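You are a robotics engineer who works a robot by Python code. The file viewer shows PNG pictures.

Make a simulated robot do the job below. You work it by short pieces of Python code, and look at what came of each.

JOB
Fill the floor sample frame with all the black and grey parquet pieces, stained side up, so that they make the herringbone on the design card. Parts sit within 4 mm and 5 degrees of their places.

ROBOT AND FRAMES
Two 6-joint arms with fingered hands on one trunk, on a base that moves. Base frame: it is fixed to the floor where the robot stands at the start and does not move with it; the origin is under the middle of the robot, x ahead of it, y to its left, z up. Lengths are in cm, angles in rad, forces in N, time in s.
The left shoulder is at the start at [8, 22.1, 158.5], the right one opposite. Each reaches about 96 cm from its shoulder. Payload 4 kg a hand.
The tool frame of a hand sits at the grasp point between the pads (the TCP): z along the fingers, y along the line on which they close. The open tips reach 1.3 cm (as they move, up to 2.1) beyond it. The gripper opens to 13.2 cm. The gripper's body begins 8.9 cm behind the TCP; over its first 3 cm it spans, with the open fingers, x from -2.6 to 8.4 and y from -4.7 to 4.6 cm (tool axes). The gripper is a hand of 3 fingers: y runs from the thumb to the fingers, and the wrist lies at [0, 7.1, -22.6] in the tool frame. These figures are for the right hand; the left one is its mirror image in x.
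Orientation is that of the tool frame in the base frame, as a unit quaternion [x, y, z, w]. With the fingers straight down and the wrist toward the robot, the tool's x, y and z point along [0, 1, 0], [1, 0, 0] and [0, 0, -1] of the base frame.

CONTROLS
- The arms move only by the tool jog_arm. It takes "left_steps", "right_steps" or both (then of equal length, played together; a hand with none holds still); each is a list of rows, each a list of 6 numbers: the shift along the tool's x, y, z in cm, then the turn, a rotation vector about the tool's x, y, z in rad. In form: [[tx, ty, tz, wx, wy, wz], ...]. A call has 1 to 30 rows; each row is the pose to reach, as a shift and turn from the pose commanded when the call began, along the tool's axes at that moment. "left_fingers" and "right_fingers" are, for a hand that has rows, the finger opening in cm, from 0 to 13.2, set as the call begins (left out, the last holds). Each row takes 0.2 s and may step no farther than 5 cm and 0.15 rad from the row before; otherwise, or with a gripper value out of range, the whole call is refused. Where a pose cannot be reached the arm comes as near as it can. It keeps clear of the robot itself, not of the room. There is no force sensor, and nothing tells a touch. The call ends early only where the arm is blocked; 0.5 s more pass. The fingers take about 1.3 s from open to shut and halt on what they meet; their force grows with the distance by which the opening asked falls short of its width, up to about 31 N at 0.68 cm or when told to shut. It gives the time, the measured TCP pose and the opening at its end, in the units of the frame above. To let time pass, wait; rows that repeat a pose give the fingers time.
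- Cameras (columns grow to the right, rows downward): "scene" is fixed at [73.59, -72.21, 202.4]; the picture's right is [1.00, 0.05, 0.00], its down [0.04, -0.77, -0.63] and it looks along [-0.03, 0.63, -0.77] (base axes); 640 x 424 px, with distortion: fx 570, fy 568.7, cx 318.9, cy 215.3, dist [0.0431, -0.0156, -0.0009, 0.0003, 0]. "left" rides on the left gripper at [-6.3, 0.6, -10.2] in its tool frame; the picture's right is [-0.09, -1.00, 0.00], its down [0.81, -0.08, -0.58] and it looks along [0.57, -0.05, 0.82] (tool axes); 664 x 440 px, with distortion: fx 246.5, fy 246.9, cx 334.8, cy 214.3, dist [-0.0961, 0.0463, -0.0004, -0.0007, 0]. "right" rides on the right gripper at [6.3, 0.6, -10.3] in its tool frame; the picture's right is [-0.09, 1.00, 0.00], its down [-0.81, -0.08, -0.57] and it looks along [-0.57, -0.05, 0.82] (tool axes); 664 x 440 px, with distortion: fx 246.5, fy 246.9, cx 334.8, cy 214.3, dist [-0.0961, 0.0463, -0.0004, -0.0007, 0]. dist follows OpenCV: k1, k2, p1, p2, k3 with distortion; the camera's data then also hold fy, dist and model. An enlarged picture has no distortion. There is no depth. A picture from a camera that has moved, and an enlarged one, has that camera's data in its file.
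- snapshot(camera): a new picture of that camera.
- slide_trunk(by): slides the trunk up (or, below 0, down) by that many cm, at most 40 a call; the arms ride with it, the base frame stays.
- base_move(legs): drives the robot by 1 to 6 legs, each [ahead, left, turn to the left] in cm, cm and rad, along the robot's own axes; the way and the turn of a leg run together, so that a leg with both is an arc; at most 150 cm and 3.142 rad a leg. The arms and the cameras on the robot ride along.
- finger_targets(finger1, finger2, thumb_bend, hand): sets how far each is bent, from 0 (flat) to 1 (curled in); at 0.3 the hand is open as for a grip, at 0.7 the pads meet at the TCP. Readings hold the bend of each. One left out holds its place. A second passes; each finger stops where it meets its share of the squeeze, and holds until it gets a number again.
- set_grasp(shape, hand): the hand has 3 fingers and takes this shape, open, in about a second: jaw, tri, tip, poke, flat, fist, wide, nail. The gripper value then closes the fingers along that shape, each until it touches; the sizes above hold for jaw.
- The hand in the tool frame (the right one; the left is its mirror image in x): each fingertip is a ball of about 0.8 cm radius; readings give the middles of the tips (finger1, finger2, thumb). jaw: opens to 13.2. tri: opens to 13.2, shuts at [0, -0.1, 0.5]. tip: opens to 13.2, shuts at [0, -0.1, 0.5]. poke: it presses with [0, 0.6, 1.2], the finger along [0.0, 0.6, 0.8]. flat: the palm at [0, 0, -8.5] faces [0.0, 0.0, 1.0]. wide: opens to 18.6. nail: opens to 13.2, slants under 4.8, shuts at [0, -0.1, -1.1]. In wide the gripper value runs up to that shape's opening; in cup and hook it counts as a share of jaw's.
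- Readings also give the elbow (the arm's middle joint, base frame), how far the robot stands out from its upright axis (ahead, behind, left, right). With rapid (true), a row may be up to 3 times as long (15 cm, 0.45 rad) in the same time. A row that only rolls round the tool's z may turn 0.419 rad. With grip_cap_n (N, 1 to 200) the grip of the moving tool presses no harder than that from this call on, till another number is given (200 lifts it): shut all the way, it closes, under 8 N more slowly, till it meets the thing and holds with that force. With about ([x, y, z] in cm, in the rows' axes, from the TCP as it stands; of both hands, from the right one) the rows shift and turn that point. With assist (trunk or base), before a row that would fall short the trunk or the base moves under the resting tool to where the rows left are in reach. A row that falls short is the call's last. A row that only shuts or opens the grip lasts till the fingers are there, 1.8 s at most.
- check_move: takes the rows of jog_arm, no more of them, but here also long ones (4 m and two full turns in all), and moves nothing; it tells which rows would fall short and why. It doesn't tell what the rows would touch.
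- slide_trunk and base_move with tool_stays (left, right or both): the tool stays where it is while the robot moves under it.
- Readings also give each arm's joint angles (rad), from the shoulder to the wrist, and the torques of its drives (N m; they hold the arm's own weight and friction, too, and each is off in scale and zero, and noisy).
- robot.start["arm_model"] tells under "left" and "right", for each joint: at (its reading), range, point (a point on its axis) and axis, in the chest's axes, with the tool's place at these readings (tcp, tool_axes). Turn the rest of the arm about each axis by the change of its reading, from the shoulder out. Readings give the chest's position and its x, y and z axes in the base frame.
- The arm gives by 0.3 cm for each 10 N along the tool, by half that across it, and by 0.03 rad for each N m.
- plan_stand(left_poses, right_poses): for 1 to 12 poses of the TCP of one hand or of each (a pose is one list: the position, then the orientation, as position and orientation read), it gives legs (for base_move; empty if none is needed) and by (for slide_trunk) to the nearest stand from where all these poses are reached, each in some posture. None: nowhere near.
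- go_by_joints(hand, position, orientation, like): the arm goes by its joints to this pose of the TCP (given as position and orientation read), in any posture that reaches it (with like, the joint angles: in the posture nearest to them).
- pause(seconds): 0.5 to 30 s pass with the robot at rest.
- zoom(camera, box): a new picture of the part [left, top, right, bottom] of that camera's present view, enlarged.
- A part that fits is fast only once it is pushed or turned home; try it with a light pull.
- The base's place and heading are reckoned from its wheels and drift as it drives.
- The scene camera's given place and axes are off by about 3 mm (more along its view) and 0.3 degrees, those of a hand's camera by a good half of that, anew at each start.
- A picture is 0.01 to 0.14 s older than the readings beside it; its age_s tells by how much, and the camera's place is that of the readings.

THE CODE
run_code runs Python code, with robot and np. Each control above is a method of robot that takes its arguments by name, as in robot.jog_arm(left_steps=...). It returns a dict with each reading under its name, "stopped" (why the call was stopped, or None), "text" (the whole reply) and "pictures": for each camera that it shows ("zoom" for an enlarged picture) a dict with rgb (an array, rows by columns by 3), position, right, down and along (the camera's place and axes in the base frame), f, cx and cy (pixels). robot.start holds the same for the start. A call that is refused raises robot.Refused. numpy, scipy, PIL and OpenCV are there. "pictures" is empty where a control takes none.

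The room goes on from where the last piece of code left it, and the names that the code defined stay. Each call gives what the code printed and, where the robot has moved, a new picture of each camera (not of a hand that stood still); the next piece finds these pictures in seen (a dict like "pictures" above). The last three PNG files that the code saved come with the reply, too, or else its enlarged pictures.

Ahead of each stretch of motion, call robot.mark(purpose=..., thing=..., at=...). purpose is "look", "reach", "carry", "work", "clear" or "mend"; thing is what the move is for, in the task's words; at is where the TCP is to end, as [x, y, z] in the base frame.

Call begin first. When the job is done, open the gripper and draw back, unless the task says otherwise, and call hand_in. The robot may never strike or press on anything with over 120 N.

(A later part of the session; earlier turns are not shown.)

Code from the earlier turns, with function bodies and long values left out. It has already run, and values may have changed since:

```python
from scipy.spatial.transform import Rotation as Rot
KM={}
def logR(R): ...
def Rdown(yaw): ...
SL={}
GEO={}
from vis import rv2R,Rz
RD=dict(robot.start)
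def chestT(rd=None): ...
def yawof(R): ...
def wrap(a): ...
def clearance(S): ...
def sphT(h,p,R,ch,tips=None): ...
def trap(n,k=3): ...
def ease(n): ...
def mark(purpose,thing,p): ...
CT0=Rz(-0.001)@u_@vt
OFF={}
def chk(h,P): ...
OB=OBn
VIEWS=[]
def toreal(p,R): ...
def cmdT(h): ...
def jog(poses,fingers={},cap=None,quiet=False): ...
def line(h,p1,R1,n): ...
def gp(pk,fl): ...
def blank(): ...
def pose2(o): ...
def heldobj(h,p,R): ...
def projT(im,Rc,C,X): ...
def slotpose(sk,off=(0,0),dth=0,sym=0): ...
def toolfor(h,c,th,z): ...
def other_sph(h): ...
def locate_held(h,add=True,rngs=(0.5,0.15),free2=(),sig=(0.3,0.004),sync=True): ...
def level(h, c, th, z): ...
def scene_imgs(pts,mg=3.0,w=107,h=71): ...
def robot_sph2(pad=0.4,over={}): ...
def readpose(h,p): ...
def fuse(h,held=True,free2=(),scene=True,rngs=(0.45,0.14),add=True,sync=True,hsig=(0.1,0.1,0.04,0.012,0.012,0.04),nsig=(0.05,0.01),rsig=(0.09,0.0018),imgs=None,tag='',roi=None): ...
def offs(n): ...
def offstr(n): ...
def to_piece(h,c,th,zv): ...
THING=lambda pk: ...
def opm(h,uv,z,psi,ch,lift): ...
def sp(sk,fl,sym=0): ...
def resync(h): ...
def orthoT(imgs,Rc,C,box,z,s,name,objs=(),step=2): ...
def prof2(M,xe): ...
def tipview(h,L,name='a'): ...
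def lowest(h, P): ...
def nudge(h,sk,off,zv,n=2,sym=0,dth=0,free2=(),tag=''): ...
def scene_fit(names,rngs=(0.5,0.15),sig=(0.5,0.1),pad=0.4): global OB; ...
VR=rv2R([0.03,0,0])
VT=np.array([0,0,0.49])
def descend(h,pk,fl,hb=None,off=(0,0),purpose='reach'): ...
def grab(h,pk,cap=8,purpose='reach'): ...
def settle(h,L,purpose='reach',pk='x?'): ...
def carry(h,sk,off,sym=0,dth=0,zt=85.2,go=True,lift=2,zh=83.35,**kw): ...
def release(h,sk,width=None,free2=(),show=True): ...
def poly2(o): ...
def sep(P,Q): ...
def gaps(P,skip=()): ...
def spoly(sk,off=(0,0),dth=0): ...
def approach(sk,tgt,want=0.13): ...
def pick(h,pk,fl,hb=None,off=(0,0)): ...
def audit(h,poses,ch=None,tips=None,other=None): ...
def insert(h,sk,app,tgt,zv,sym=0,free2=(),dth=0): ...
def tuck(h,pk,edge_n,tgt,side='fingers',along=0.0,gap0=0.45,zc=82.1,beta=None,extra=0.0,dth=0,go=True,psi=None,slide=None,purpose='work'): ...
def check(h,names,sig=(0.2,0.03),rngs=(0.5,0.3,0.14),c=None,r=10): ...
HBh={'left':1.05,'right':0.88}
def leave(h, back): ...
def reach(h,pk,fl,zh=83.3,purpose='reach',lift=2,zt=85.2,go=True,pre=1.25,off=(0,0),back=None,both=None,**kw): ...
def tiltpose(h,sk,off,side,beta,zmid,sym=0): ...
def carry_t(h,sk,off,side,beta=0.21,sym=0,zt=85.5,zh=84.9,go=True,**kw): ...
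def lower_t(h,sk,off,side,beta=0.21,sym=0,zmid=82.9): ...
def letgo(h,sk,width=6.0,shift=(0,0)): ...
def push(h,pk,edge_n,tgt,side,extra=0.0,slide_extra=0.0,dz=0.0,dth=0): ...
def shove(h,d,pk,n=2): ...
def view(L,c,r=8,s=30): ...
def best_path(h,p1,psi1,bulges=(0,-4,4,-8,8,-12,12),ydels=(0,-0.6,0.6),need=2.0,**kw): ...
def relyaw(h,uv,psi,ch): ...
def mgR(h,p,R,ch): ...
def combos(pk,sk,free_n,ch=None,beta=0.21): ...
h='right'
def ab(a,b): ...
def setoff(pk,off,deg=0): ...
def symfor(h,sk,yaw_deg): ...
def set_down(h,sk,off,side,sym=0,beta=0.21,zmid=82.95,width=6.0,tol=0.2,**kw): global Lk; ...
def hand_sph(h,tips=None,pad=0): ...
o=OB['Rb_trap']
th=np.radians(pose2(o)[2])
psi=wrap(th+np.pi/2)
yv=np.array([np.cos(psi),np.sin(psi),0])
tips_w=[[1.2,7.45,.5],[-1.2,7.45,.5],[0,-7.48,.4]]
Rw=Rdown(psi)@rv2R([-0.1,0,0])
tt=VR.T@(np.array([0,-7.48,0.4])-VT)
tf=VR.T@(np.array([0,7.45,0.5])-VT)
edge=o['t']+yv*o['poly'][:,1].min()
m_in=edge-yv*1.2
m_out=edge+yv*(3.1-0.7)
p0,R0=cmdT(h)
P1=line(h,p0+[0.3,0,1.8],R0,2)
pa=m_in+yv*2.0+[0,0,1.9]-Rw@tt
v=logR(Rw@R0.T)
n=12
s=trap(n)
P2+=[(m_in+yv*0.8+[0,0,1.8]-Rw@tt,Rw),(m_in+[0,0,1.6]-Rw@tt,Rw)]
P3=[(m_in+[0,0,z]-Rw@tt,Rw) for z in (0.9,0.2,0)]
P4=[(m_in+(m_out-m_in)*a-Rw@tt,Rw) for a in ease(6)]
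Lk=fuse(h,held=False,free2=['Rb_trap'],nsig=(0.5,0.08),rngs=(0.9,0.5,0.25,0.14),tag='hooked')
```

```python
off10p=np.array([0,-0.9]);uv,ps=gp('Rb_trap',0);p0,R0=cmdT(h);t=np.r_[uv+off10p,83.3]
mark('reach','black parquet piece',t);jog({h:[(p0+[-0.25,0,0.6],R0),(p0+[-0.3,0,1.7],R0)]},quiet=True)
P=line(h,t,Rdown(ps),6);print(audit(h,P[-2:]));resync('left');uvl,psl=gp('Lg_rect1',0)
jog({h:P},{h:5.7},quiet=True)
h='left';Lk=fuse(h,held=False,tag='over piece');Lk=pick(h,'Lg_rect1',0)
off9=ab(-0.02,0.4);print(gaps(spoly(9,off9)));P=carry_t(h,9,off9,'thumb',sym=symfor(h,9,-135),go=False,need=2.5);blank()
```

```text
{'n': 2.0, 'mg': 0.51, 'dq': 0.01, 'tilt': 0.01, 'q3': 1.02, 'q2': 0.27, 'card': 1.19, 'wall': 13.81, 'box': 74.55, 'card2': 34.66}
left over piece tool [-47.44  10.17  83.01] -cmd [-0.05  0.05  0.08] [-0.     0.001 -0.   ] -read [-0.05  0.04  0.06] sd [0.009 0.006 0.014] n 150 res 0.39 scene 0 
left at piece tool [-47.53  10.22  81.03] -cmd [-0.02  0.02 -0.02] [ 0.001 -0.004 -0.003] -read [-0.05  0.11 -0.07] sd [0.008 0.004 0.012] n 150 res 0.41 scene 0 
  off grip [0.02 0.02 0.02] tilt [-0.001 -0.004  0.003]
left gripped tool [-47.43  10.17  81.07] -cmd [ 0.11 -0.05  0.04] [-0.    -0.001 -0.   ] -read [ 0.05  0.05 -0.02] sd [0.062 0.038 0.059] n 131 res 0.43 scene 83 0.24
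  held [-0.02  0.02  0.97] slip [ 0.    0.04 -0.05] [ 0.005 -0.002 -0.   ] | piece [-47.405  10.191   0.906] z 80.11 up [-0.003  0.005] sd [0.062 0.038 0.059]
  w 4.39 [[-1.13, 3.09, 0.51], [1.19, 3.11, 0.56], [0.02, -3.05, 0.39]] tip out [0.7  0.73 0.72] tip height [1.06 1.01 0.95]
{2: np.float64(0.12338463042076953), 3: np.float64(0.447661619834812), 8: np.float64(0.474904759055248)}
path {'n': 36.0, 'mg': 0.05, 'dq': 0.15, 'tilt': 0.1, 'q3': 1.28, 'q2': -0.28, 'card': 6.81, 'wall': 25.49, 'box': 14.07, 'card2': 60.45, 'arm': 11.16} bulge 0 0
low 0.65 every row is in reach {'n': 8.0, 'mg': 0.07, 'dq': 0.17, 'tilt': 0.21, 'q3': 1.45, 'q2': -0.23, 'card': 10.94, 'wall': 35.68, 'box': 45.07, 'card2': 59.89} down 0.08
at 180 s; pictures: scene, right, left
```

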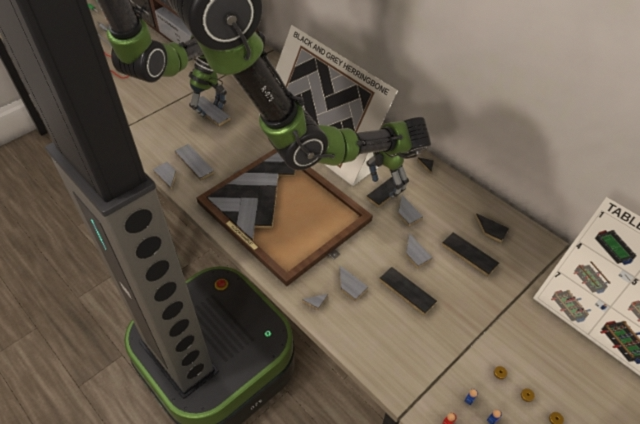

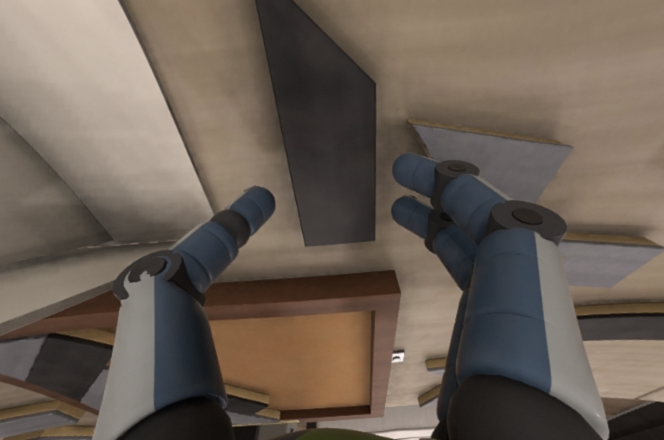

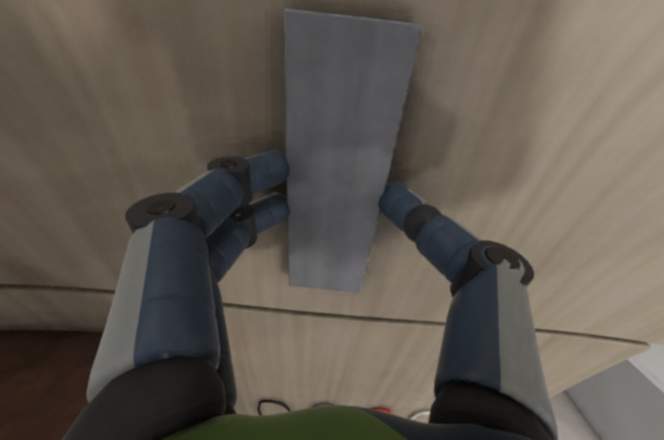

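```python
def absp(pk): o_=offs(pk);return (o_[0]-o_[1])/2**.5,(o_[0]+o_[1])/2**.5
off9=ab(0.02,0.42);ok=set_down(h,9,off9,'thumb',sym=symfor(h,9,-135),zmid=82.92,need=2.5)
if ok:
    a,b=absp('Lg_rect1');print('a,b',a,b);ta=max(-0.14,a-0.3*(b+0.08))
    m1,tip=push(h,'Lg_rect1',45,ab(ta,-0.08),'thumb',extra=0.15,slide_extra=0.15 if a>-0.05 else 0)
    Lk=check(h,['Lg_rect1']);print('tip',Lk['p']+Lk['R']@tip-m1,absp('Lg_rect1'))
```

```text
path {'n': 36.0, 'mg': 0.05, 'dq': 0.15, 'tilt': 0.1, 'q3': 1.28, 'q2': -0.28, 'card': 6.81, 'wall': 25.49, 'box': 14.07, 'card2': 60.41, 'arm': 11.12} bulge 0 0
low 0.65 every row is in reach {'n': 8.0, 'mg': 0.07, 'dq': 0.17, 'tilt': 0.21, 'q3': 1.45, 'q2': -0.23, 'card': 10.95, 'wall': 35.7, 'box': 45.06, 'card2': 59.85} down 0.08
  w 4.32
left hover tool [-2.8   3.9  84.88] -cmd [ 0.12  0.08 -0.02] [-0.006  0.005  0.001] -read [-0.03 -0.03  0.06] sd [0.011 0.007 0.008] n 339 res 0.43 scene 89 0.24
  held [-0.01 -0.07  0.99] slip [ 0.01 -0.09  0.03] [-0.01  -0.003 -0.   ] | piece [ -2.908   3.804 135.054] z 83.90 up [0.155 0.155] sd [0.012 0.01  0.027]
left down tool [-3.    3.86 82.88] -cmd [-0.02  0.09 -0.04] [0.004 0.005 0.001] -read [-0.02  0.02  0.02] sd [0.011 0.007 0.007] n 356 res 0.31 scene 87 0.46
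  held [-0.01 -0.06  0.97] slip [ 0.    0.01 -0.02] [-0.004 -0.002 -0.   ] | piece [ -3.109   3.772 135.034] z 81.91 up [0.16  0.147] sd [0.012 0.01  0.016]
  OFF [0.29 0.38] w 4.32
  gaps {2: 0.07, 3: 0.57, 8: 0.6}
left let go tool [-3.03  3.72 82.84] -cmd [-0.03 -0.14 -0.04] [ 0.001 -0.001  0.001] -read [-0.01 -0.01  0.07] sd [0.01  0.007 0.006] n 369 res 0.54 scene 115 0.38
   Lg_rect1 9 moved [-0.025 -0.022] 0.04 sd [0.011 0.011] OFF [0.26 0.36 0.13] n 132 115
  edge residuals [-0.005  0.017  0.047] {2: 0.07, 3: 0.47, 8: 0.51}
a,b -0.06794998861973336 0.4360633657793885
push from gap 0.53 by [-0.56 -0.46] tip z 82.03
left check tool [-4.01  3.   82.86] -cmd [-0.04  0.12  0.02] [-0. -0.  0.] -read [-0.   -0.11  0.04] sd [0.012 0.008 0.007] n 257 res 0.27 scene 62 0.66
   Lg_rect1 9 moved [0.115 0.022] -0.03 sd [0.014 0.012] OFF [-0.04  0.06 -0.03] n 71 62
   gaps 9 {2: 0.07, 3: 0.07, 8: 0.09}
tip [-0.04136594  0.11955002  0.01813027] (np.float64(-0.0740231557330899), np.float64(0.016885695199142663))
at 192 s; pictures: scene, left, chk.png
```

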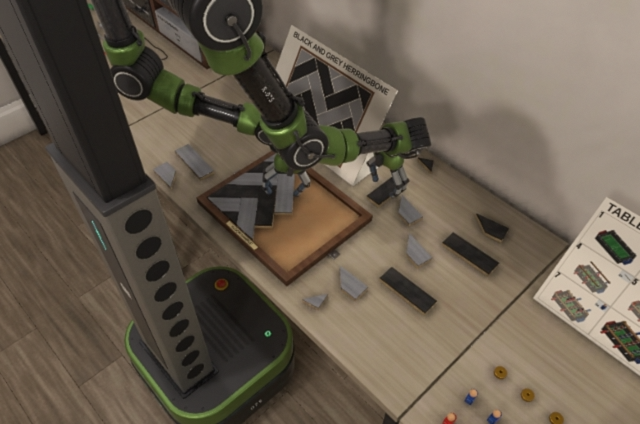

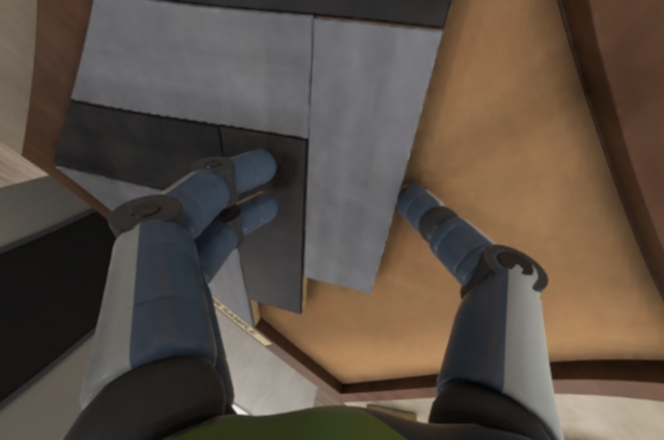

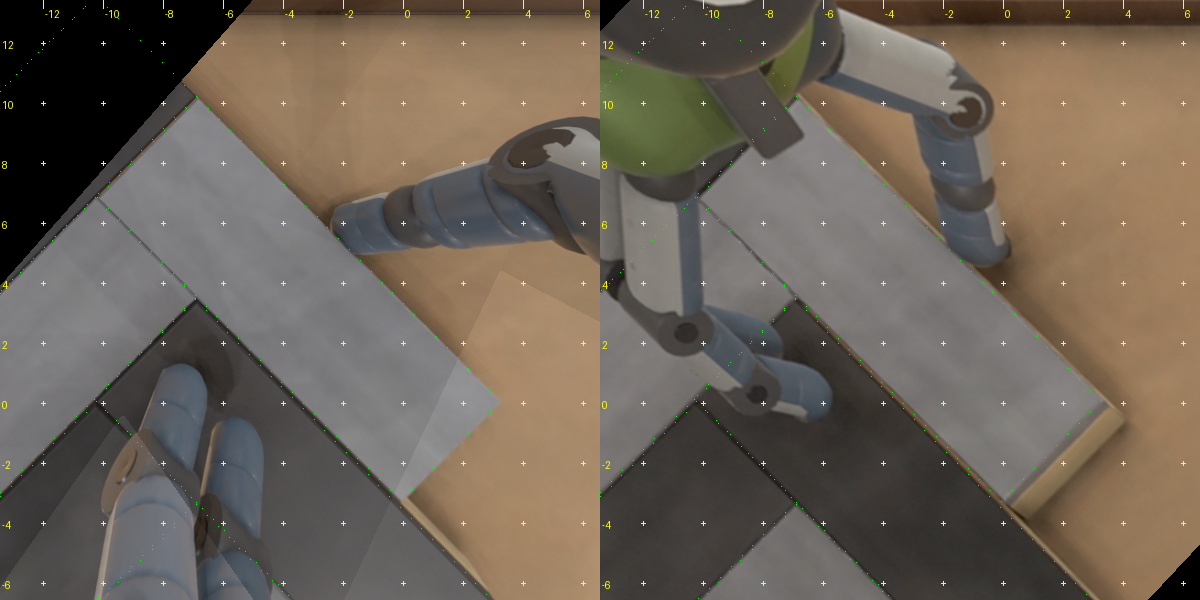

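```python
ch_now=chestT();print(ch_now[1],np.degrees(np.arctan2(ch_now[0][1,0],ch_now[0][0,0])))
UB2=ch_now[1][0]+np.arange(-8,37,4);VB2=ch_now[1][1]+np.array([0,-4,-8,-12,-16]);ZC2=ch_now[1][2]+np.arange(-28,3.1,1.5)[::-1][::-1]+1.0
ZC2=ch_now[1][2]+np.array([-27,-24,-21,-18,-15,-12,-9,-6,-4,-2,0,1.5,3]);HD2=np.arctan2(ch_now[0][1,0],ch_now[0][0,0])
def aikv(h,p,R):
    p,R=toreal(np.array(p,float),R);g=GEO[h];ub,vb,zc=[a.ravel() for a in np.meshgrid(UB2,VB2,ZC2,indexing='ij')];Rc=Rz(HD2)@CT0
    R=Rc.T@R;w=(p-np.c_[ub,vb,zc])@Rc-OFF[h]+R@g['wt']-g['sh']
    az=np.arctan2(w[:,1],w[:,0]);r=np.hypot(w[:,0],w[:,1]);D=np.hypot(r,w[:,2])
    l1=np.hypot(g['up'][0],g['up'][2]);l2=np.hypot(g['fo'][0],g['fo'][2]);a1=np.arctan2(g['up'][0],-g['up'][2]);a2=np.arctan2(g['fo'][0],-g['fo'][2])
    e=np.arccos(np.clip((D*D-l1*l1-l2*l2)/(2*l1*l2),-1,1));t1=np.arctan2(r,-w[:,2])-np.arctan2(l2*np.sin(e),l1+l2*np.cos(e));q2=t1-a1;q3=t1+e-a2-q2
    M=np.swapaxes(Rot.from_euler('ZY',np.c_[az,-(q2+q3)]).as_matrix(),1,2)@R@g['R0'].T
    q=np.c_[az*g['s'],q2,q3,np.arctan2(M[:,1,2],M[:,0,2])*g['s'],-np.arccos(np.clip(M[:,2,2],-1,1)),np.arctan2(M[:,2,1],-M[:,2,0])*g['s']]
    rg=KM[h]['rng'];mg=np.minimum(q-rg[:,0],rg[:,1]-q);mg[:,2]=q[:,2]-0.4;mg[:,5]-=0.04;mg[:,0]-=0.3
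    return (mg.min(1)>0.035)&(r>16)&(q[:,4]<-0.35)&(q2>-0.46),q[:,5]
NS2=(len(UB2)*len(VB2),len(ZC2));xy=np.array([(u,v) for u in UB2 for v in VB2]);BD=np.linalg.norm(xy[:,None]-xy[None],axis=2);BC2=np.where(BD>0,3+0.04*BD,0);TD=np.abs(ZC2[:,None]-ZC2[None]);TC2=np.where(TD>0,1.2+0.04*TD,0)
def relax2(c): c=(c[:,None,:]+TC2[None]).min(2);return (c[None]+BC2[:,:,None]).min(1)
FREE={10:45,12:-45,13:-45,14:-45,15:-45,16:-45};BETA={10:.21,12:.21,13:.21,14:.21,15:.21,16:0.05}
_cache={}
def oppick(pk,fl):
    if (pk,fl) not in _cache:
        h='left' if pk[0]=='L' else 'right';uv,ps=gp(pk,fl);a,j=aikv(h,np.r_[uv,80.9],Rdown(ps));b,_=aikv(h,np.r_[uv,83.4],Rdown(ps));_cache[pk,fl]=((a&b).reshape(NS2),j.reshape(NS2))
    return _cache[pk,fl]
def opplace(h,sk,fl):
    if (h,sk,fl) not in _cache:
        uv,ps=sp(sk,fl);be=BETA.get(sk,0)*np.sign(np.cos(ps-np.radians(FREE.get(sk,0))));R=Rdown(ps)@rv2R([be,0,0]);a,j=aikv(h,np.r_[uv,82.7],R);b,_=aikv(h,np.r_[uv,84.7],R);_cache[h,sk,fl]=((a&b).reshape(NS2),j.reshape(NS2))
    return _cache[h,sk,fl]
forced={'Rb_tri':1,'Lb_big':1,'Rg_tri':0,'Rb_trap':0}
def solve2(asg,order,start,jl={'left':-2.9,'right':1.3}):
    c=np.full(NS2,1e3);c[start]=0;hist=[]
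    for sk in order:
        pk=asg[sk];h='left' if pk[0]=='L' else 'right';rc=relax2(c);best=np.full(NS2,1e6);H=[]
        for fl in (0,1):
            if forced.get(pk,fl)!=fl: continue
            for f2 in ((0,1) if OB[pk]['sh']=='rect' else (fl,)):
                A,ja=oppick(pk,fl);B,jb=opplace(h,sk,f2)
                if not(A.any() and B.any()): continue
                a=rc+np.where(A,0,1e3)+0.4*abs(np.median(ja[A])-np.median(jb[B]));b=relax2(a)+np.where(B,0,1e3);H.append(((h,fl,f2),a,b));best=np.minimum(best,b)
        hist.append((c,H));c=best
    return c.min(),c,hist
def back2(asg,order,start):
    v,c,hist=solve2(asg,order,start);s=np.unravel_index(c.argmin(),NS2);out=[];nm=lambda s:(*np.round(xy[s[0]]).astype(int).tolist(),round(float(ZC2[s[1]]),1))
    for sk,(cp,H) in zip(order[::-1],hist[::-1]):
        o,a,b=min(H,key=lambda x:x[2][s]);tr=lambda s:BC2[s[0]][:,None]+TC2[s[1]][None,:];sp_=np.unravel_index((a+tr(s)).argmin(),NS2)
        out.append((sk,asg[sk],o,nm(sp_),nm(s),round(float(oppick(asg[sk],o[1])[1][sp_]),1),round(float(opplace(o[0],sk,o[2])[1][s]),1)));s=np.unravel_index((cp+tr(sp_)).argmin(),NS2)
    return v,out[::-1]
import itertools
start=(2*len(VB2),10);fixed={10:'Rb_trap',11:'Rg_tri',14:'Lg_rect2',17:'Rb_tri',19:'Rb_st',21:'Lb_big'};out=[]
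for tail in ([17,18,19,21,20],[17,18,19,20,21],[21,20,19,17,18],[21,17,18,19,20],[17,21,20,19,18],[21,20,19,18,17]):
    order=[10,11,12,13,14,15,16]+tail;bb=None
    for pr in itertools.permutations(['Lg_st1','Rg_st1','Rg_st2','Rg_st3']):
        for rr in (('Rb_rect1','Rb_rect2'),('Rb_rect2','Rb_rect1')):
            a=dict(fixed);a.update(zip((12,16,18,20),pr));a.update(zip((13,15),rr));v=solve2(a,order,start)[0]
            if bb is None or v<bb[0]: bb=(v,a,order)
    out.append(bb);print(tail,round(bb[0],1))
for v,a,order in sorted(out,key=lambda x:x[0])[:2]:
    print(v);[print('  ',r_) for r_ in back2(a,order,start)[1]]
```

```text
[-11.91605267 -26.36960349 154.95177969] 88.90592342485905
[17, 18, 19, 21, 20] 16.8
[17, 18, 19, 20, 21] 16.9
[21, 20, 19, 17, 18] 16.5
[21, 17, 18, 19, 20] 16.0
[17, 21, 20, 19, 18] 14.1
[21, 20, 19, 18, 17] 15.9
14.13952296070962
   (10, 'Rb_trap', ('right', 0, 0), (-12, -26, 155.0), (-12, -26, 155.0), 1.1, 0.9)
   (11, 'Rg_tri', ('right', 0, 0), (-12, -26, 155.0), (-12, -26, 155.0), 0.6, -2.5)
   (12, 'Rg_st3', ('right', 0, 0), (-12, -26, 155.0), (-12, -26, 155.0), 1.6, -0.5)
   (13, 'Rb_rect2', ('right', 1, 0), (-12, -26, 155.0), (-12, -26, 155.0), -0.8, -0.6)
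   (14, 'Lg_rect2', ('left', 1, 1), (12, -30, 155.0), (12, -30, 155.0), 1.6, 1.3)
   (15, 'Rb_rect1', ('right', 0, 0), (12, -30, 155.0), (12, -30, 155.0), 2.7, 0.3)
   (16, 'Lg_st1', ('left', 0, 0), (12, -30, 155.0), (12, -30, 155.0), -1.0, -1.0)
   (17, 'Rb_tri', ('right', 1, 1), (12, -30, 128.0), (12, -30, 128.0), -2.5, -2.1)
   (21, 'Lb_big', ('left', 1, 1), (12, -30, 128.0), (12, -30, 151.0), 2.3, 2.9)
   (20, 'Rg_st2', ('right', 0, 0), (12, -30, 151.0), (12, -30, 151.0), -2.9, 1.2)
   (19, 'Rb_st', ('right', 0, 0), (12, -30, 151.0), (12, -30, 151.0), 2.3, 1.3)
   (18, 'Rg_st1', ('right', 1, 1), (12, -30, 151.0), (12, -30, 151.0), 0.3, -1.2)
15.899522960709618
   (10, 'Rb_trap', ('right', 0, 0), (-12, -26, 155.0), (-12, -26, 155.0), 1.1, 0.9)
   (11, 'Rg_tri', ('right', 0, 0), (-12, -26, 155.0), (-12, -26, 155.0), 0.6, -2.5)
   (12, 'Rg_st3', ('right', 0, 0), (-12, -26, 155.0), (-12, -26, 155.0), 1.6, -0.5)
   (13, 'Rb_rect2', ('right', 1, 0), (-12, -26, 155.0), (-12, -26, 155.0), -0.8, -0.6)
   (14, 'Lg_rect2', ('left', 1, 1), (12, -30, 155.0), (12, -30, 155.0), 1.6, 1.3)
   (15, 'Rb_rect1', ('right', 0, 0), (12, -30, 155.0), (12, -30, 155.0), 2.7, 0.3)
   (16, 'Lg_st1', ('left', 0, 0), (12, -30, 155.0), (12, -30, 155.0), -1.0, -1.0)
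   (21, 'Lb_big', ('left', 1, 1), (12, -30, 128.0), (12, -30, 151.0), 2.3, 2.9)
   (20, 'Rg_st2', ('right', 0, 0), (12, -30, 151.0), (12, -30, 151.0), -2.9, 1.2)
   (19, 'Rb_st', ('right', 0, 0), (12, -30, 151.0), (12, -30, 151.0), 2.3, 1.3)
   (18, 'Rg_st1', ('right', 1, 1), (12, -30, 151.0), (12, -30, 151.0), 0.3, -1.2)
   (17, 'Rb_tri', ('right', 1, 1), (12, -30, 137.0), (12, -30, 137.0), -2.4, -1.9)
at 192 s; pictures: none, as the robot has not moved
```

```python
uv,ps=gp('Lg_rect2',1);tl=np.r_[uv-[24,-4],85.2];P0=[leave('left',np.array([0.25,0.25]))]
PL=P0+best_path('left',tl,ps,zt=85.4,lift=1,wmax=0.14,start=P0[0]);print(lowest('left',PL[2:]),chk('left',PL))
assert chk('left',PL)=='every row is in reach'
mark('clear','grey parquet piece',tl);jog({'left':PL},quiet=True)
h='right';Lk=fuse(h,held=False,tag='over piece');scene_fit(['Lg_rect1'],rngs=(0.25,0.12),sig=(0.04,0.006))
uv,ps=gp('Rb_trap',0);print(audit(h,[(np.r_[uv+off10p,z],Rdown(ps)) for z in (83.3,82,80.9)],tips=RD['right_fingertips']))
Lk=pick(h,'Rb_trap',0,off=off10p)
off10=(0.3,-0.1);print(gaps(spoly(10,off10)));P=carry_t(h,10,off10,'fingers',go=False,need=1.2,bulges=(0,4,8,12));print([round(clearance(sphT(h,p,R,chestT(),RD['right_fingertips'])[0])['card'],1) for p,R in P]);blank()
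```

```text
path {'n': 54.0, 'mg': 0.05, 'dq': 0.19, 'tilt': 0.16, 'q3': 1.47, 'q2': -0.34, 'card': 12.6, 'wall': 34.88, 'box': 19.36, 'card2': 60.97, 'arm': 10.46} bulge -4 0
0.9715981004978573 every row is in reach
right over piece tool [14.61 25.25 83.18] -cmd [-0.01 -0.12 -0.12] [-0.002 -0.004  0.005] -read [0.04 0.06 0.05] sd [0.004 0.006 0.009] n 476 res 0.48 scene 0 
Lg_rect1 [ -3.44   3.44 134.96] moved [-0.01 -0.01 -0.02] n 75 sd [0.012 0.012] res 0.13 OFF [-0.05  0.05 -0.04]
{'n': 3.0, 'mg': 0.51, 'dq': 0.07, 'tilt': 0.0, 'q3': 0.88, 'q2': 0.27, 'card': 1.05, 'wall': 13.83, 'box': 74.54, 'card2': 34.78}
right at piece tool [14.58 25.45 80.86] -cmd [-0.03  0.08 -0.02] [-0.004 -0.004 -0.003] -read [-0.02  0.05  0.04] sd [0.004 0.008 0.01 ] n 372 res 0.48 scene 0 
  off grip [ 0.08 -0.03  0.02] tilt [-0.004 -0.004  0.003]
right gripped tool [14.59 25.43 80.86] -cmd [ 0.   -0.02 -0.  ] [ 0.001  0.    -0.002] -read [0.02 0.04 0.05] sd [0.01  0.008 0.009] n 354 res 0.30 scene 60 0.09
  held [ 0.83 -0.18  0.83] slip [ 0.01 -0.05 -0.  ] [-0.001 -0.     0.001] | piece [ 14.409  26.252 -89.91 ] z 80.02 up [-0.    -0.001] sd [0.011 0.01  0.015]
  w 4.39 [[1.23, 2.98, 0.51], [-1.23, 2.97, 0.52], [0.0, -3.01, 0.44]] tip out [0.64 0.62 0.63] tip height [0.91 0.91 0.79]
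{1: np.float64(0.3988269398916273), 2: np.float64(0.2099748102387382), 9: np.float64(0.21544929704456184), 'B': np.float64(0.1735498012182859)}
path {'n': 14.0, 'mg': 0.17, 'dq': 0.12, 'tilt': 0.0, 'q3': 0.92, 'q2': -0.16, 'card': 1.11, 'wall': 13.13, 'box': 57.56, 'card2': 34.38, 'arm': 21.83} bulge 8 0
low 0.54 every row is in reach {'n': 8.0, 'mg': 0.09, 'dq': 0.1, 'tilt': 0.21, 'q3': 1.37, 'q2': -0.11, 'card': 3.25, 'wall': 25.39, 'box': 57.61, 'card2': 36.56} down 0.15
[np.float64(1.1), np.float64(1.2), np.float64(2.2), np.float64(3.9), np.float64(6.5), np.float64(8.0), np.float64(9.2), np.float64(10.3), np.float64(10.7), np.float64(10.2), np.float64(9.8), np.float64(9.3), np.float64(8.9), np.float64(8.9)]
at 207 s; pictures: scene, right, left
```

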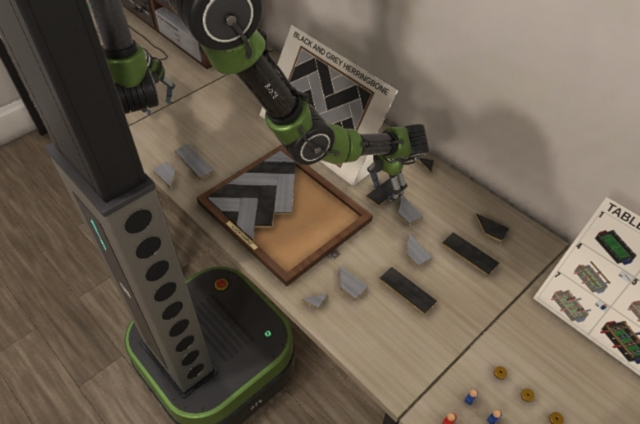

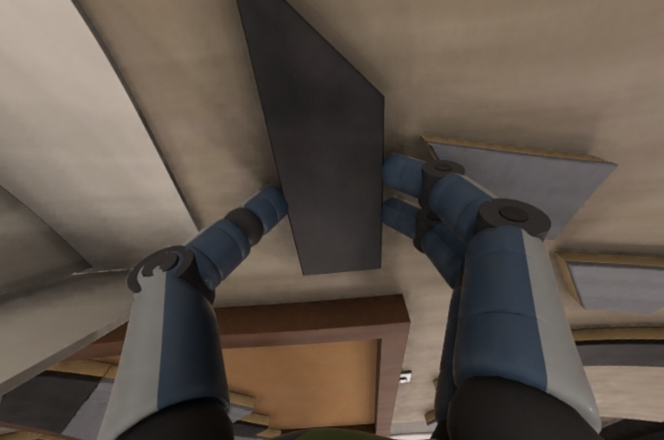

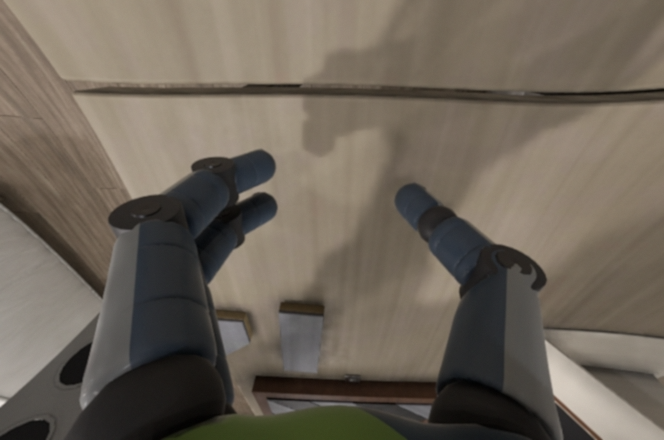

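```python
import inspect
h='right';off10=(0.3,-0.1)
ok=set_down(h,10,off10,'fingers',need=1.2,bulges=(0,4,8,12));print(ok, offs('Rb_trap') if ok else None, absp('Rb_trap') if ok else None)
```

```text
path {'n': 14.0, 'mg': 0.17, 'dq': 0.12, 'tilt': 0.0, 'q3': 0.92, 'q2': -0.16, 'card': 1.11, 'wall': 13.13, 'box': 57.56, 'card2': 34.38, 'arm': 21.83} bulge 8 0
low 0.54 every row is in reach {'n': 8.0, 'mg': 0.09, 'dq': 0.1, 'tilt': 0.21, 'q3': 1.37, 'q2': -0.11, 'card': 3.25, 'wall': 25.39, 'box': 57.61, 'card2': 36.56} down 0.15
  w 4.32
right hover tool [-1.58  8.8  84.68] -cmd [ 0.   -0.03 -0.02] [0.007 0.    0.001] -read [-0.01  0.06  0.04] sd [0.011 0.006 0.01 ] n 394 res 0.36 scene 68 0.38
  held [ 0.83 -0.19  0.86] slip [-0.   -0.01  0.03] [ 0.005 -0.006  0.002] | piece [ -2.427   9.134 -45.024] z 83.88 up [0.152 0.147] sd [0.013 0.011 0.019]
right down tool [-1.56  8.94 82.84] -cmd [0.01 0.08 0.09] [-0.001  0.006 -0.001] -read [-0.01 -0.02 -0.01] sd [0.011 0.006 0.009] n 363 res 0.40 scene 66 0.81
  held [ 0.84 -0.19  0.85] slip [ 0.01  0.   -0.01] [0.004 0.001 0.002] | piece [ -2.419   9.271 -45.173] z 82.05 up [0.161 0.157] sd [0.014 0.013 0.021]
  OFF [ 0.3  -0.01] w 4.32
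  gaps {1: 0.42, 2: 0.34, 9: 0.32, 'B': 0.02}
right let go tool [-1.59  8.92 82.85] -cmd [-0.03 -0.02  0.01] [ 0.    -0.     0.001] -read [-0.03 -0.02 -0.02] sd [0.01  0.005 0.007] n 348 res 0.26 scene 52 0.21
   Rb_trap 10 moved [ 0.055 -0.057] 1.73 sd [0.013 0.011] OFF [ 0.35 -0.06  1.57] n 80 52
  edge residuals [-0.002  0.004  0.009] {1: 0.47, 2: 0.05, 9: 0.17, 'B': 0.16}
True [ 0.35100432 -0.0632816   1.5682602 ] (np.float64(0.2929443813493975), np.float64(0.20345068508663705))
at 212 s; pictures: scene, right, a.png
```

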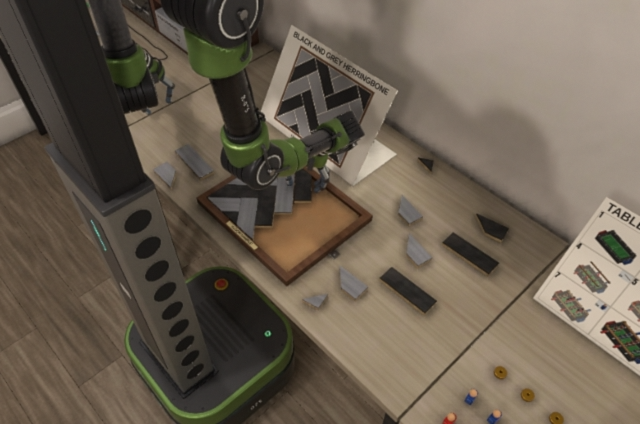

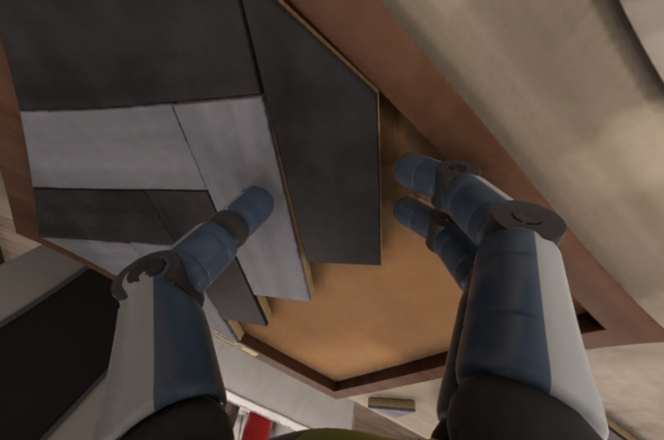

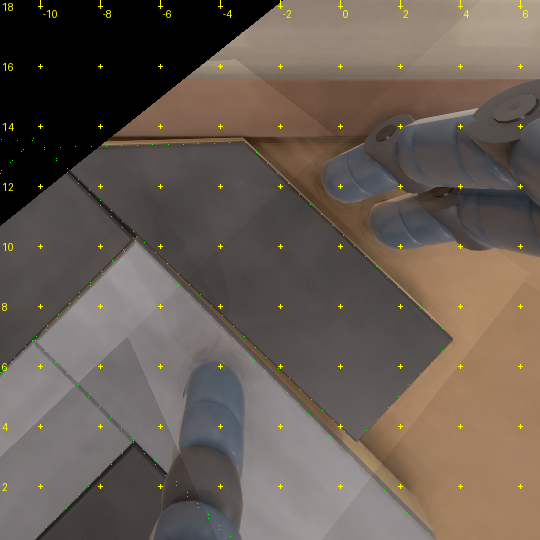

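```python
push(h,'Rb_trap',45,ab(0.23,-0.07),'fingers',extra=0.06);L=check(h,['Rb_trap','Lg_rect1']);print(offs('Rb_trap'),absp('Rb_trap'))
```

```text
push from gap 0.76 by [-0.34 -0.25] tip z 82.13
right check tool [-2.42  8.15 82.74] -cmd [ 0.05  0.02 -0.11] [ 0.    -0.001 -0.   ] -read [-0.08  0.1   0.08] sd [0.011 0.006 0.008] n 350 res 0.29 scene 79 0.21
   Rb_trap 10 moved [ 0.034 -0.014] -0.13 sd [0.014 0.012] OFF [ 0.15 -0.23 -0.13] n 50 45
   Lg_rect1 9 moved [-0.017 -0.003] 0.01 sd [0.03  0.029] OFF [-0.07  0.05 -0.03] n 32 34
   gaps 10 {1: 0.38, 2: 0.02, 9: 0.03, 'B': 0.28}
   gaps 9 {2: 0.06, 3: 0.04, 8: 0.06, 10: 0.03}
[ 0.1469992  -0.22590239 -0.13164086] (np.float64(0.26368124735160126), np.float64(-0.05579297806701223))
at 213 s; pictures: scene, right, chk.png
```

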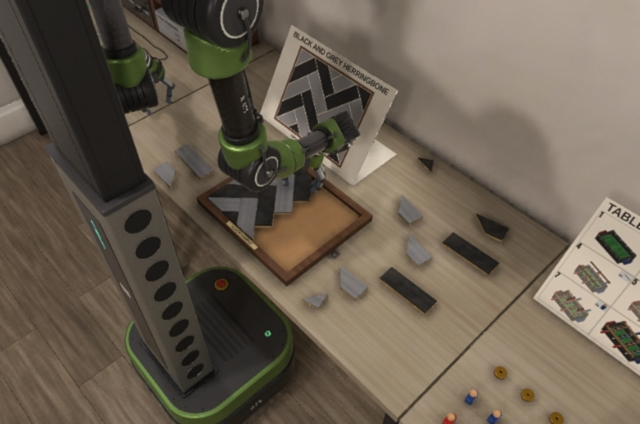

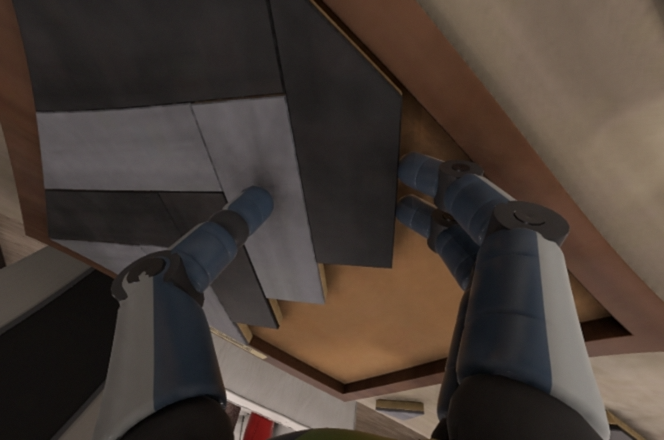

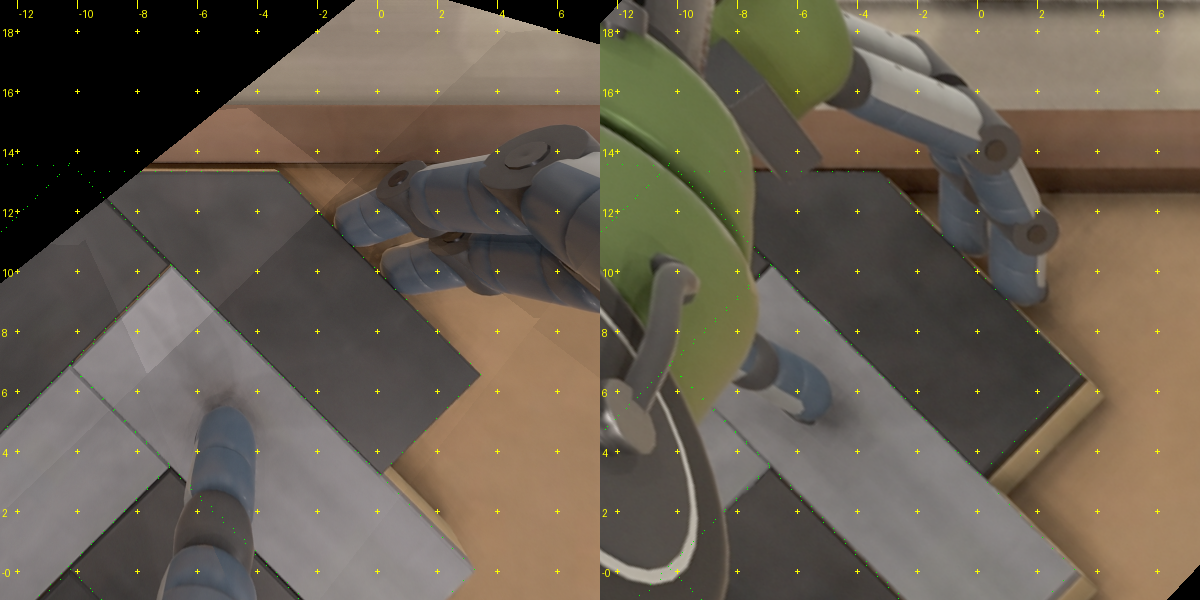

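```python
combos('Rg_tri',11,-90)
combos('Rg_st3',12,-45)
combos('Rb_rect2',13,-45)
```

```text
Rg_tri->11 fl0 pick yaw -29 m 0.13 j7 0.6 | place yaw -90 fingers m 0.14 j7 -2.6
Rg_tri->11 fl1 pick yaw 151 m -0.06 j7 -1.7 | place yaw 90 thumb m 0.13 j7 0.3
Rg_st3->12 fl0 pick yaw -86 m 0.13 j7 1.7 | place yaw 135 thumb m 0.18 j7 -0.5
Rg_st3->12 fl1 pick yaw 94 m 0.18 j7 -0.8 | place yaw -45 fingers m 0.12 j7 2.2
Rb_rect2->13 fl0 pick yaw -88 m 0.47 j7 1.8 | place yaw 135 thumb m 0.21 j7 -0.6
Rb_rect2->13 fl1 pick yaw 92 m 0.22 j7 -0.8 | place yaw -45 fingers m 0.04 j7 2.0
at 213 s; pictures: none, as the robot has not moved
```

```python
print(RD['right_joint_angles'] if 'right_joint_angles' in RD else RD.keys())
P,wd=reach(h,'Rg_tri',0,back=(0.25,0.25),go=False);print(len(P),wd)
print(KM['right']['rng'])
for p,R in P[::2]: print(np.round(p,1),round(np.degrees(yawof(R))),np.round(sphT(h,p,R,chestT(),None)[1],2))
```

```text
dict_keys(['stopped', 'text', 't', 'left_position', 'left_orientation', 'left_grip_width', 'left_shape', 'left_bend', 'left_fingertips', 'left_joint angles', 'left_joint torques', 'left_elbow', 'right_position', 'right_orientation', 'right_grip_width', 'right_shape', 'right_bend', 'right_fingertips', 'right_joint angles', 'right_joint torques', 'right_elbow', 'trunk travel left (down, up)', 'robot x, y, heading', 'stands out', 'chest position', 'chest axes', 'pictures', 'arm_model', "left joints allow a turn about the tool's z of", "right joints allow a turn about the tool's z of"])
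path {'n': 14.0, 'mg': 0.11, 'dq': 0.21, 'tilt': 0.16, 'q3': 1.37, 'q2': -0.4, 'card': 8.57, 'wall': 26.57, 'box': 59.69, 'card2': 35.84, 'arm': 11.67} bulge 4 0
low 0.68 every row is in reach
15 3.679544007200504
[[-1.8675   1.8675 ]
 [-1.15192  2.16421]
 [ 0.03491  2.56563]
 [-2.86234  2.86234]
 [-2.00713  2.00713]
 [-3.00197  3.00197]]
[-2.2  8.4 83.1] 45 [-0.15 -0.01  1.31  0.69 -1.86  0.91]
[-1.2  8.2 84.7] 43 [-0.17 -0.08  1.47  0.65 -1.84  0.99]
[ 4.6  6.4 85.2] 31 [-0.02 -0.22  1.63  0.58 -1.78  1.04]
[11.8  2.9 85.2] 16 [ 0.29 -0.33  1.72  0.56 -1.78  0.99]
[18.1 -1.8 85.2] 0 [ 0.67 -0.39  1.77  0.52 -1.81  0.89]
[23.6 -7.6 85.2] -16 [ 1.09 -0.4   1.77  0.46 -1.87  0.76]
[ 27.1 -12.6  84.2] -28 [ 1.4  -0.37  1.72  0.4  -1.9   0.65]
[ 27.6 -13.5  83.3] -29 [ 1.45 -0.35  1.68  0.39 -1.88  0.63]
at 213 s; pictures: scene
```

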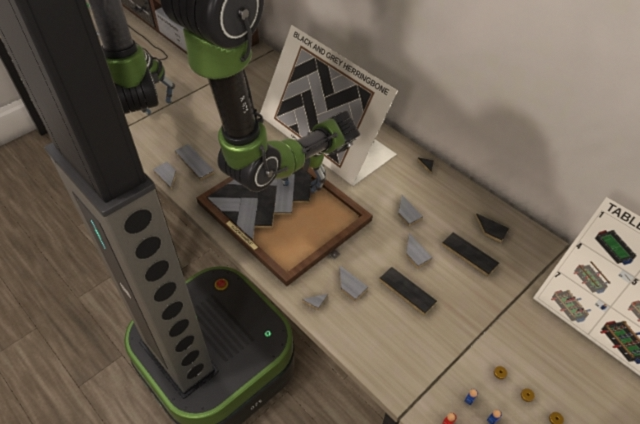

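```python
def descend(h,pk,fl,hb=None,off=(0,0),purpose='reach',width=None):
    uv,ps=gp(pk,fl);t=np.r_[uv+off,80+(hb or HBh[h])];mark(purpose,THING(pk),t);p0,R0=cmdT(h)
    v=logR(Rdown(ps)@R0.T);n=3;a=np.array([0.6,1,1]);b=ease(n)
    jog({h:[(np.r_[p0[:2]+(t[:2]-p0[:2])*a[i],p0[2]+(t[2]-p0[2])*b[i]],rv2R(v*a[i])@R0) for i in range(n)]},{} if width is None else {h:width},quiet=True)
    L=fuse(h,held=False,tag='at piece');L['err']=Rdown(ps).T@(L['p']-t);print('  off grip',np.round(L['err'],2),'tilt',np.round(logR(Rdown(ps).T@L['R']),3));return L
L=reach(h,'Rg_tri',0,back=(0.25,0.25),pre=3.55);view(L,OB['Rg_tri']['t'],7)
```

```text
path {'n': 14.0, 'mg': 0.11, 'dq': 0.21, 'tilt': 0.16, 'q3': 1.37, 'q2': -0.4, 'card': 8.57, 'wall': 26.57, 'box': 59.69, 'card2': 35.84, 'arm': 11.67} bulge 4 0
low 0.68 every row is in reach
right over piece tool [ 27.86 -13.47  83.51] -cmd [ 0.28 -0.    0.21] [ 0.001 -0.004  0.   ] -read [0.06 0.07 0.05] sd [0.007 0.009 0.014] n 192 res 0.40 scene 0
at 217 s; pictures: scene, right, a.png
```

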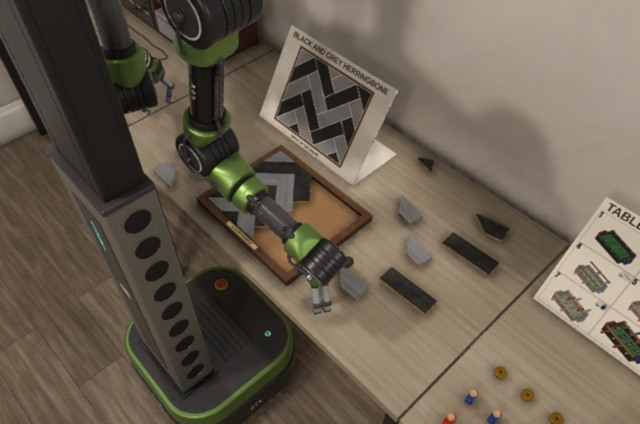

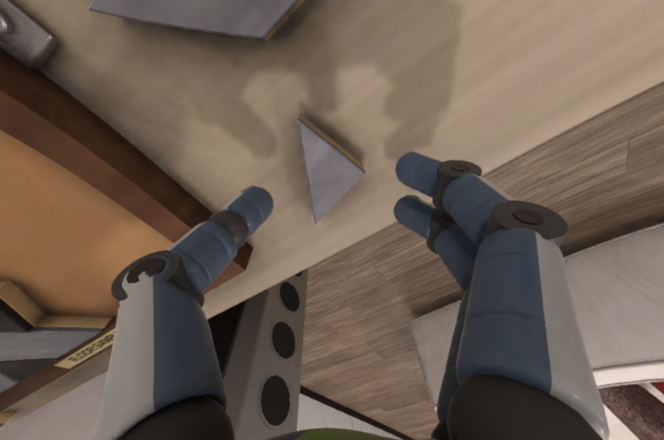

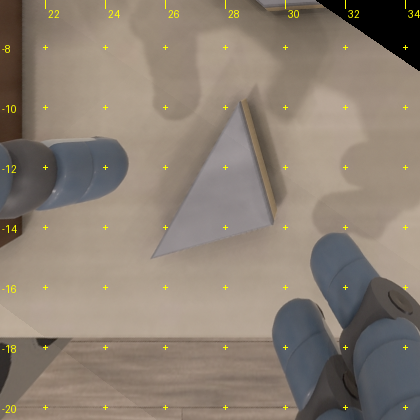

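```python
def pick(h,pk,fl,hb=None,off=(0,0),width=None):
    L=descend(h,pk,fl,hb,off,width=width);assert np.abs(L['err'][:2]).max()<0.4
    if L['err'][2]<-0.09 or L['err'][2]>0.12: settle(h,L)
    return grab(h,pk)
L=pick(h,'Rg_tri',0,width=3.8);view(L,OB['Rg_tri']['t'],7)
```

```text
right at piece tool [ 27.49 -13.41  80.83] -cmd [-0.09  0.06 -0.05] [-0.006  0.002  0.001] -read [0.08 0.05 0.09] sd [0.007 0.008 0.012] n 161 res 0.58 scene 0 
  off grip [ 0.01 -0.1   0.05] tilt [-0.001 -0.006 -0.001]
right gripped tool [ 27.49 -13.39  80.81] -cmd [-0.01  0.02 -0.01] [-0.  0.  0.] -read [0.08 0.06 0.07] sd [0.016 0.014 0.021] n 146 res 0.43 scene 9 0.13
  held [-0.08 -0.06  0.78] slip [-0.08 -0.04 -0.03] [ 0.    -0.001  0.005] | piece [  27.394  -13.434 -119.738] z 80.04 up [0.    0.001] sd [0.022 0.021 0.037]
  w 2.32 [[1.25, 2.04, 0.48], [-1.25, 1.98, 0.53], [-0.04, -1.79, 0.34]] tip out [0.87 0.7  0.64] tip height [0.85 0.81 0.87]
at 220 s; pictures: scene, right, a.png
```

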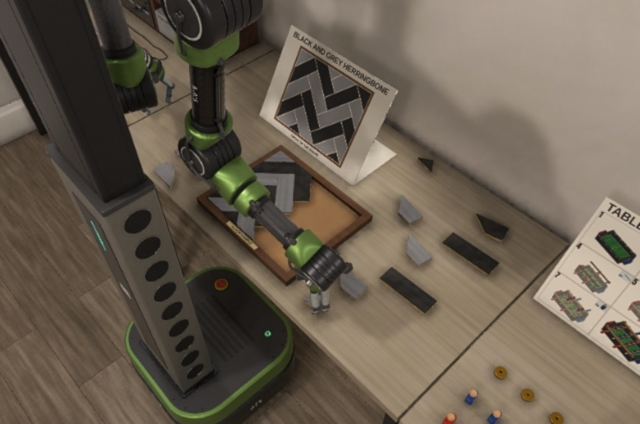

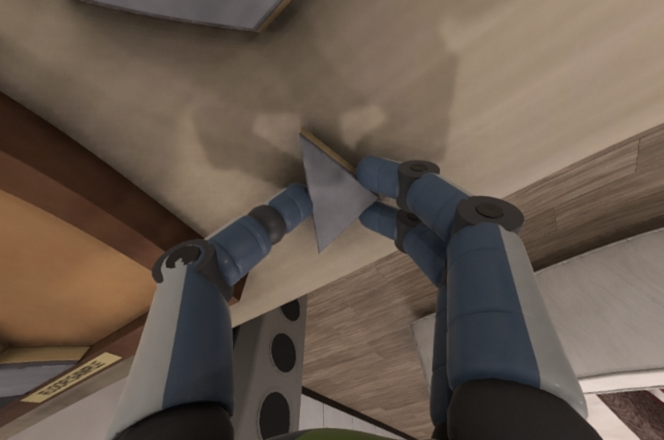

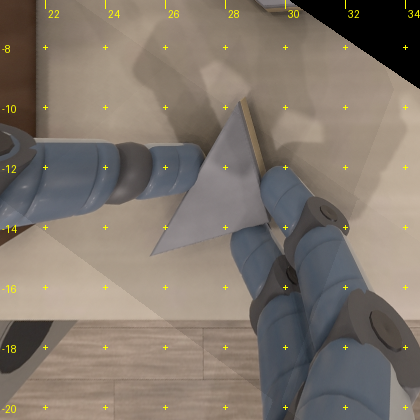

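```python
off11=approach(11,(0,0),0.15)
P=carry_t(h,11,off11,'thumb',beta=0.02,zh=84.6,go=False,need=1.5);print(len(P))
for p,R in P[::3]+[P[-1]]: print(np.round(p,1),round(np.degrees(yawof(R))),np.round(sphT(h,p,R,chestT(),None)[1],2))
```

```text
slot 11 approach [ 0.12 -0.09] {10: np.float64(0.15), 'B': np.float64(0.16)} at target {10: np.float64(0.13), 'B': np.float64(0.07)}
path {'n': 46.0, 'mg': 0.05, 'dq': 0.13, 'tilt': 0.14, 'q3': 1.62, 'q2': -0.37, 'card': 6.32, 'wall': 29.29, 'box': 62.46, 'card2': 33.36, 'arm': 12.22} bulge -8 0
low 0.75 every row is in reach {'n': 8.0, 'mg': 0.38, 'dq': 0.13, 'tilt': 0.02, 'q3': 1.65, 'q2': -0.28, 'card': 5.18, 'wall': 28.94, 'box': 62.42, 'card2': 49.74} down 0.4
46
[ 27.5 -13.4  81.5] -29 [ 1.43 -0.34  1.62  0.39 -1.83  0.62]
[ 27.4 -12.4  85.5] -23 [ 1.37 -0.36  1.76  0.38 -1.95  0.63]
[26.8 -9.1 85.5] -2 [ 1.15 -0.36  1.77  0.29 -1.96  0.46]
[26.  -5.9 85.5] 20 [ 0.94 -0.36  1.77  0.18 -1.94  0.27]
[24.9 -3.  85.5] 43 [ 0.74 -0.33  1.76  0.05 -1.95  0.07]
[23.6 -0.3 85.5] 65 [ 0.56 -0.3   1.73 -0.09 -1.96 -0.15]
[22.1  2.1 85.5] 87 [ 0.4  -0.27  1.7  -0.24 -1.94 -0.38]
[20.3  4.3 85.5] 109 [ 0.24 -0.21  1.64 -0.39 -1.94 -0.64]
[18.3  6.2 85.5] 132 [ 0.11 -0.19  1.62 -0.51 -1.87 -0.89]
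[16.   7.9 85.5] 154 [-0.02 -0.2   1.63 -0.6  -1.73 -1.12]
[13.5  9.3 85.5] 176 [-0.13 -0.22  1.65 -0.66 -1.56 -1.34]
[10.8 10.4 85.5] -162 [-0.22 -0.24  1.67 -0.68 -1.38 -1.57]
[ 7.8 11.3 85.5] -139 [-0.29 -0.27  1.69 -0.65 -1.18 -1.83]
[ 4.5 11.9 85.5] -117 [-0.35 -0.28  1.7  -0.56 -0.99 -2.13]
[ 1.2 12.3 85.3] -96 [-0.38 -0.27  1.69 -0.37 -0.85 -2.52]
[ 0.2 12.3 84.4] -90 [-0.39 -0.25  1.65 -0.31 -0.8  -2.62]
[ 0.2 12.3 84.4] -90 [-0.39 -0.25  1.65 -0.31 -0.8  -2.62]
at 220 s; pictures: scene
```

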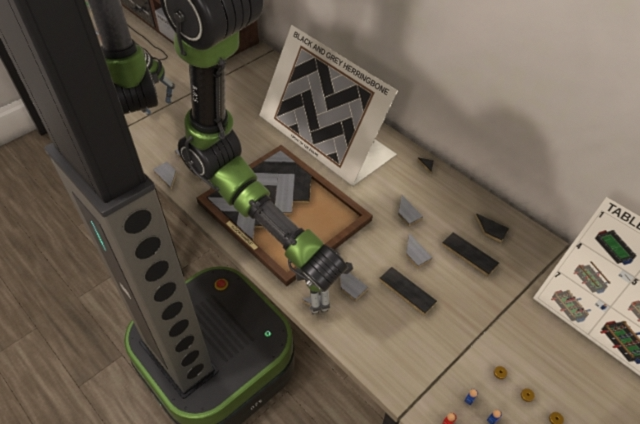

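```python
L=carry_t(h,11,off11,'thumb',beta=0.02,zh=84.6,need=1.5);o=L['objs']['Rg_tri'];print('OFF',np.round(o['t'][:2]-SL[11]['c'],2),gaps(poly2(o)));view(L,np.r_[SL[11]['c'],82.5],7)
```

```text
path {'n': 46.0, 'mg': 0.05, 'dq': 0.13, 'tilt': 0.14, 'q3': 1.62, 'q2': -0.37, 'card': 6.32, 'wall': 29.29, 'box': 62.46, 'card2': 33.36, 'arm': 12.22} bulge -8 0
low 0.75 every row is in reach {'n': 8.0, 'mg': 0.38, 'dq': 0.13, 'tilt': 0.02, 'q3': 1.65, 'q2': -0.28, 'card': 5.18, 'wall': 28.94, 'box': 62.42, 'card2': 49.74} down 0.4
  w 2.03
right hover tool [ 0.16 12.13 84.43] -cmd [-0.04 -0.18  0.03] [ 0.003 -0.     0.001] -read [-0.    0.03  0.01] sd [0.009 0.006 0.01 ] n 228 res 0.25 scene 27 0.53
  held [-0.05 -0.15  0.78] slip [ 0.03 -0.09 -0.  ] [-0.002  0.005 -0.002] | piece [ 1.13000e-01  1.22670e+01 -1.79806e+02] z 83.65 up [-0.011  0.018] sd [0.026 0.016 0.029]
OFF [ 0.11 -0.18] {10: np.float64(0.07092732837072546), 'B': np.float64(0.24105576583461108)}
at 230 s; pictures: scene, right, a.png
```

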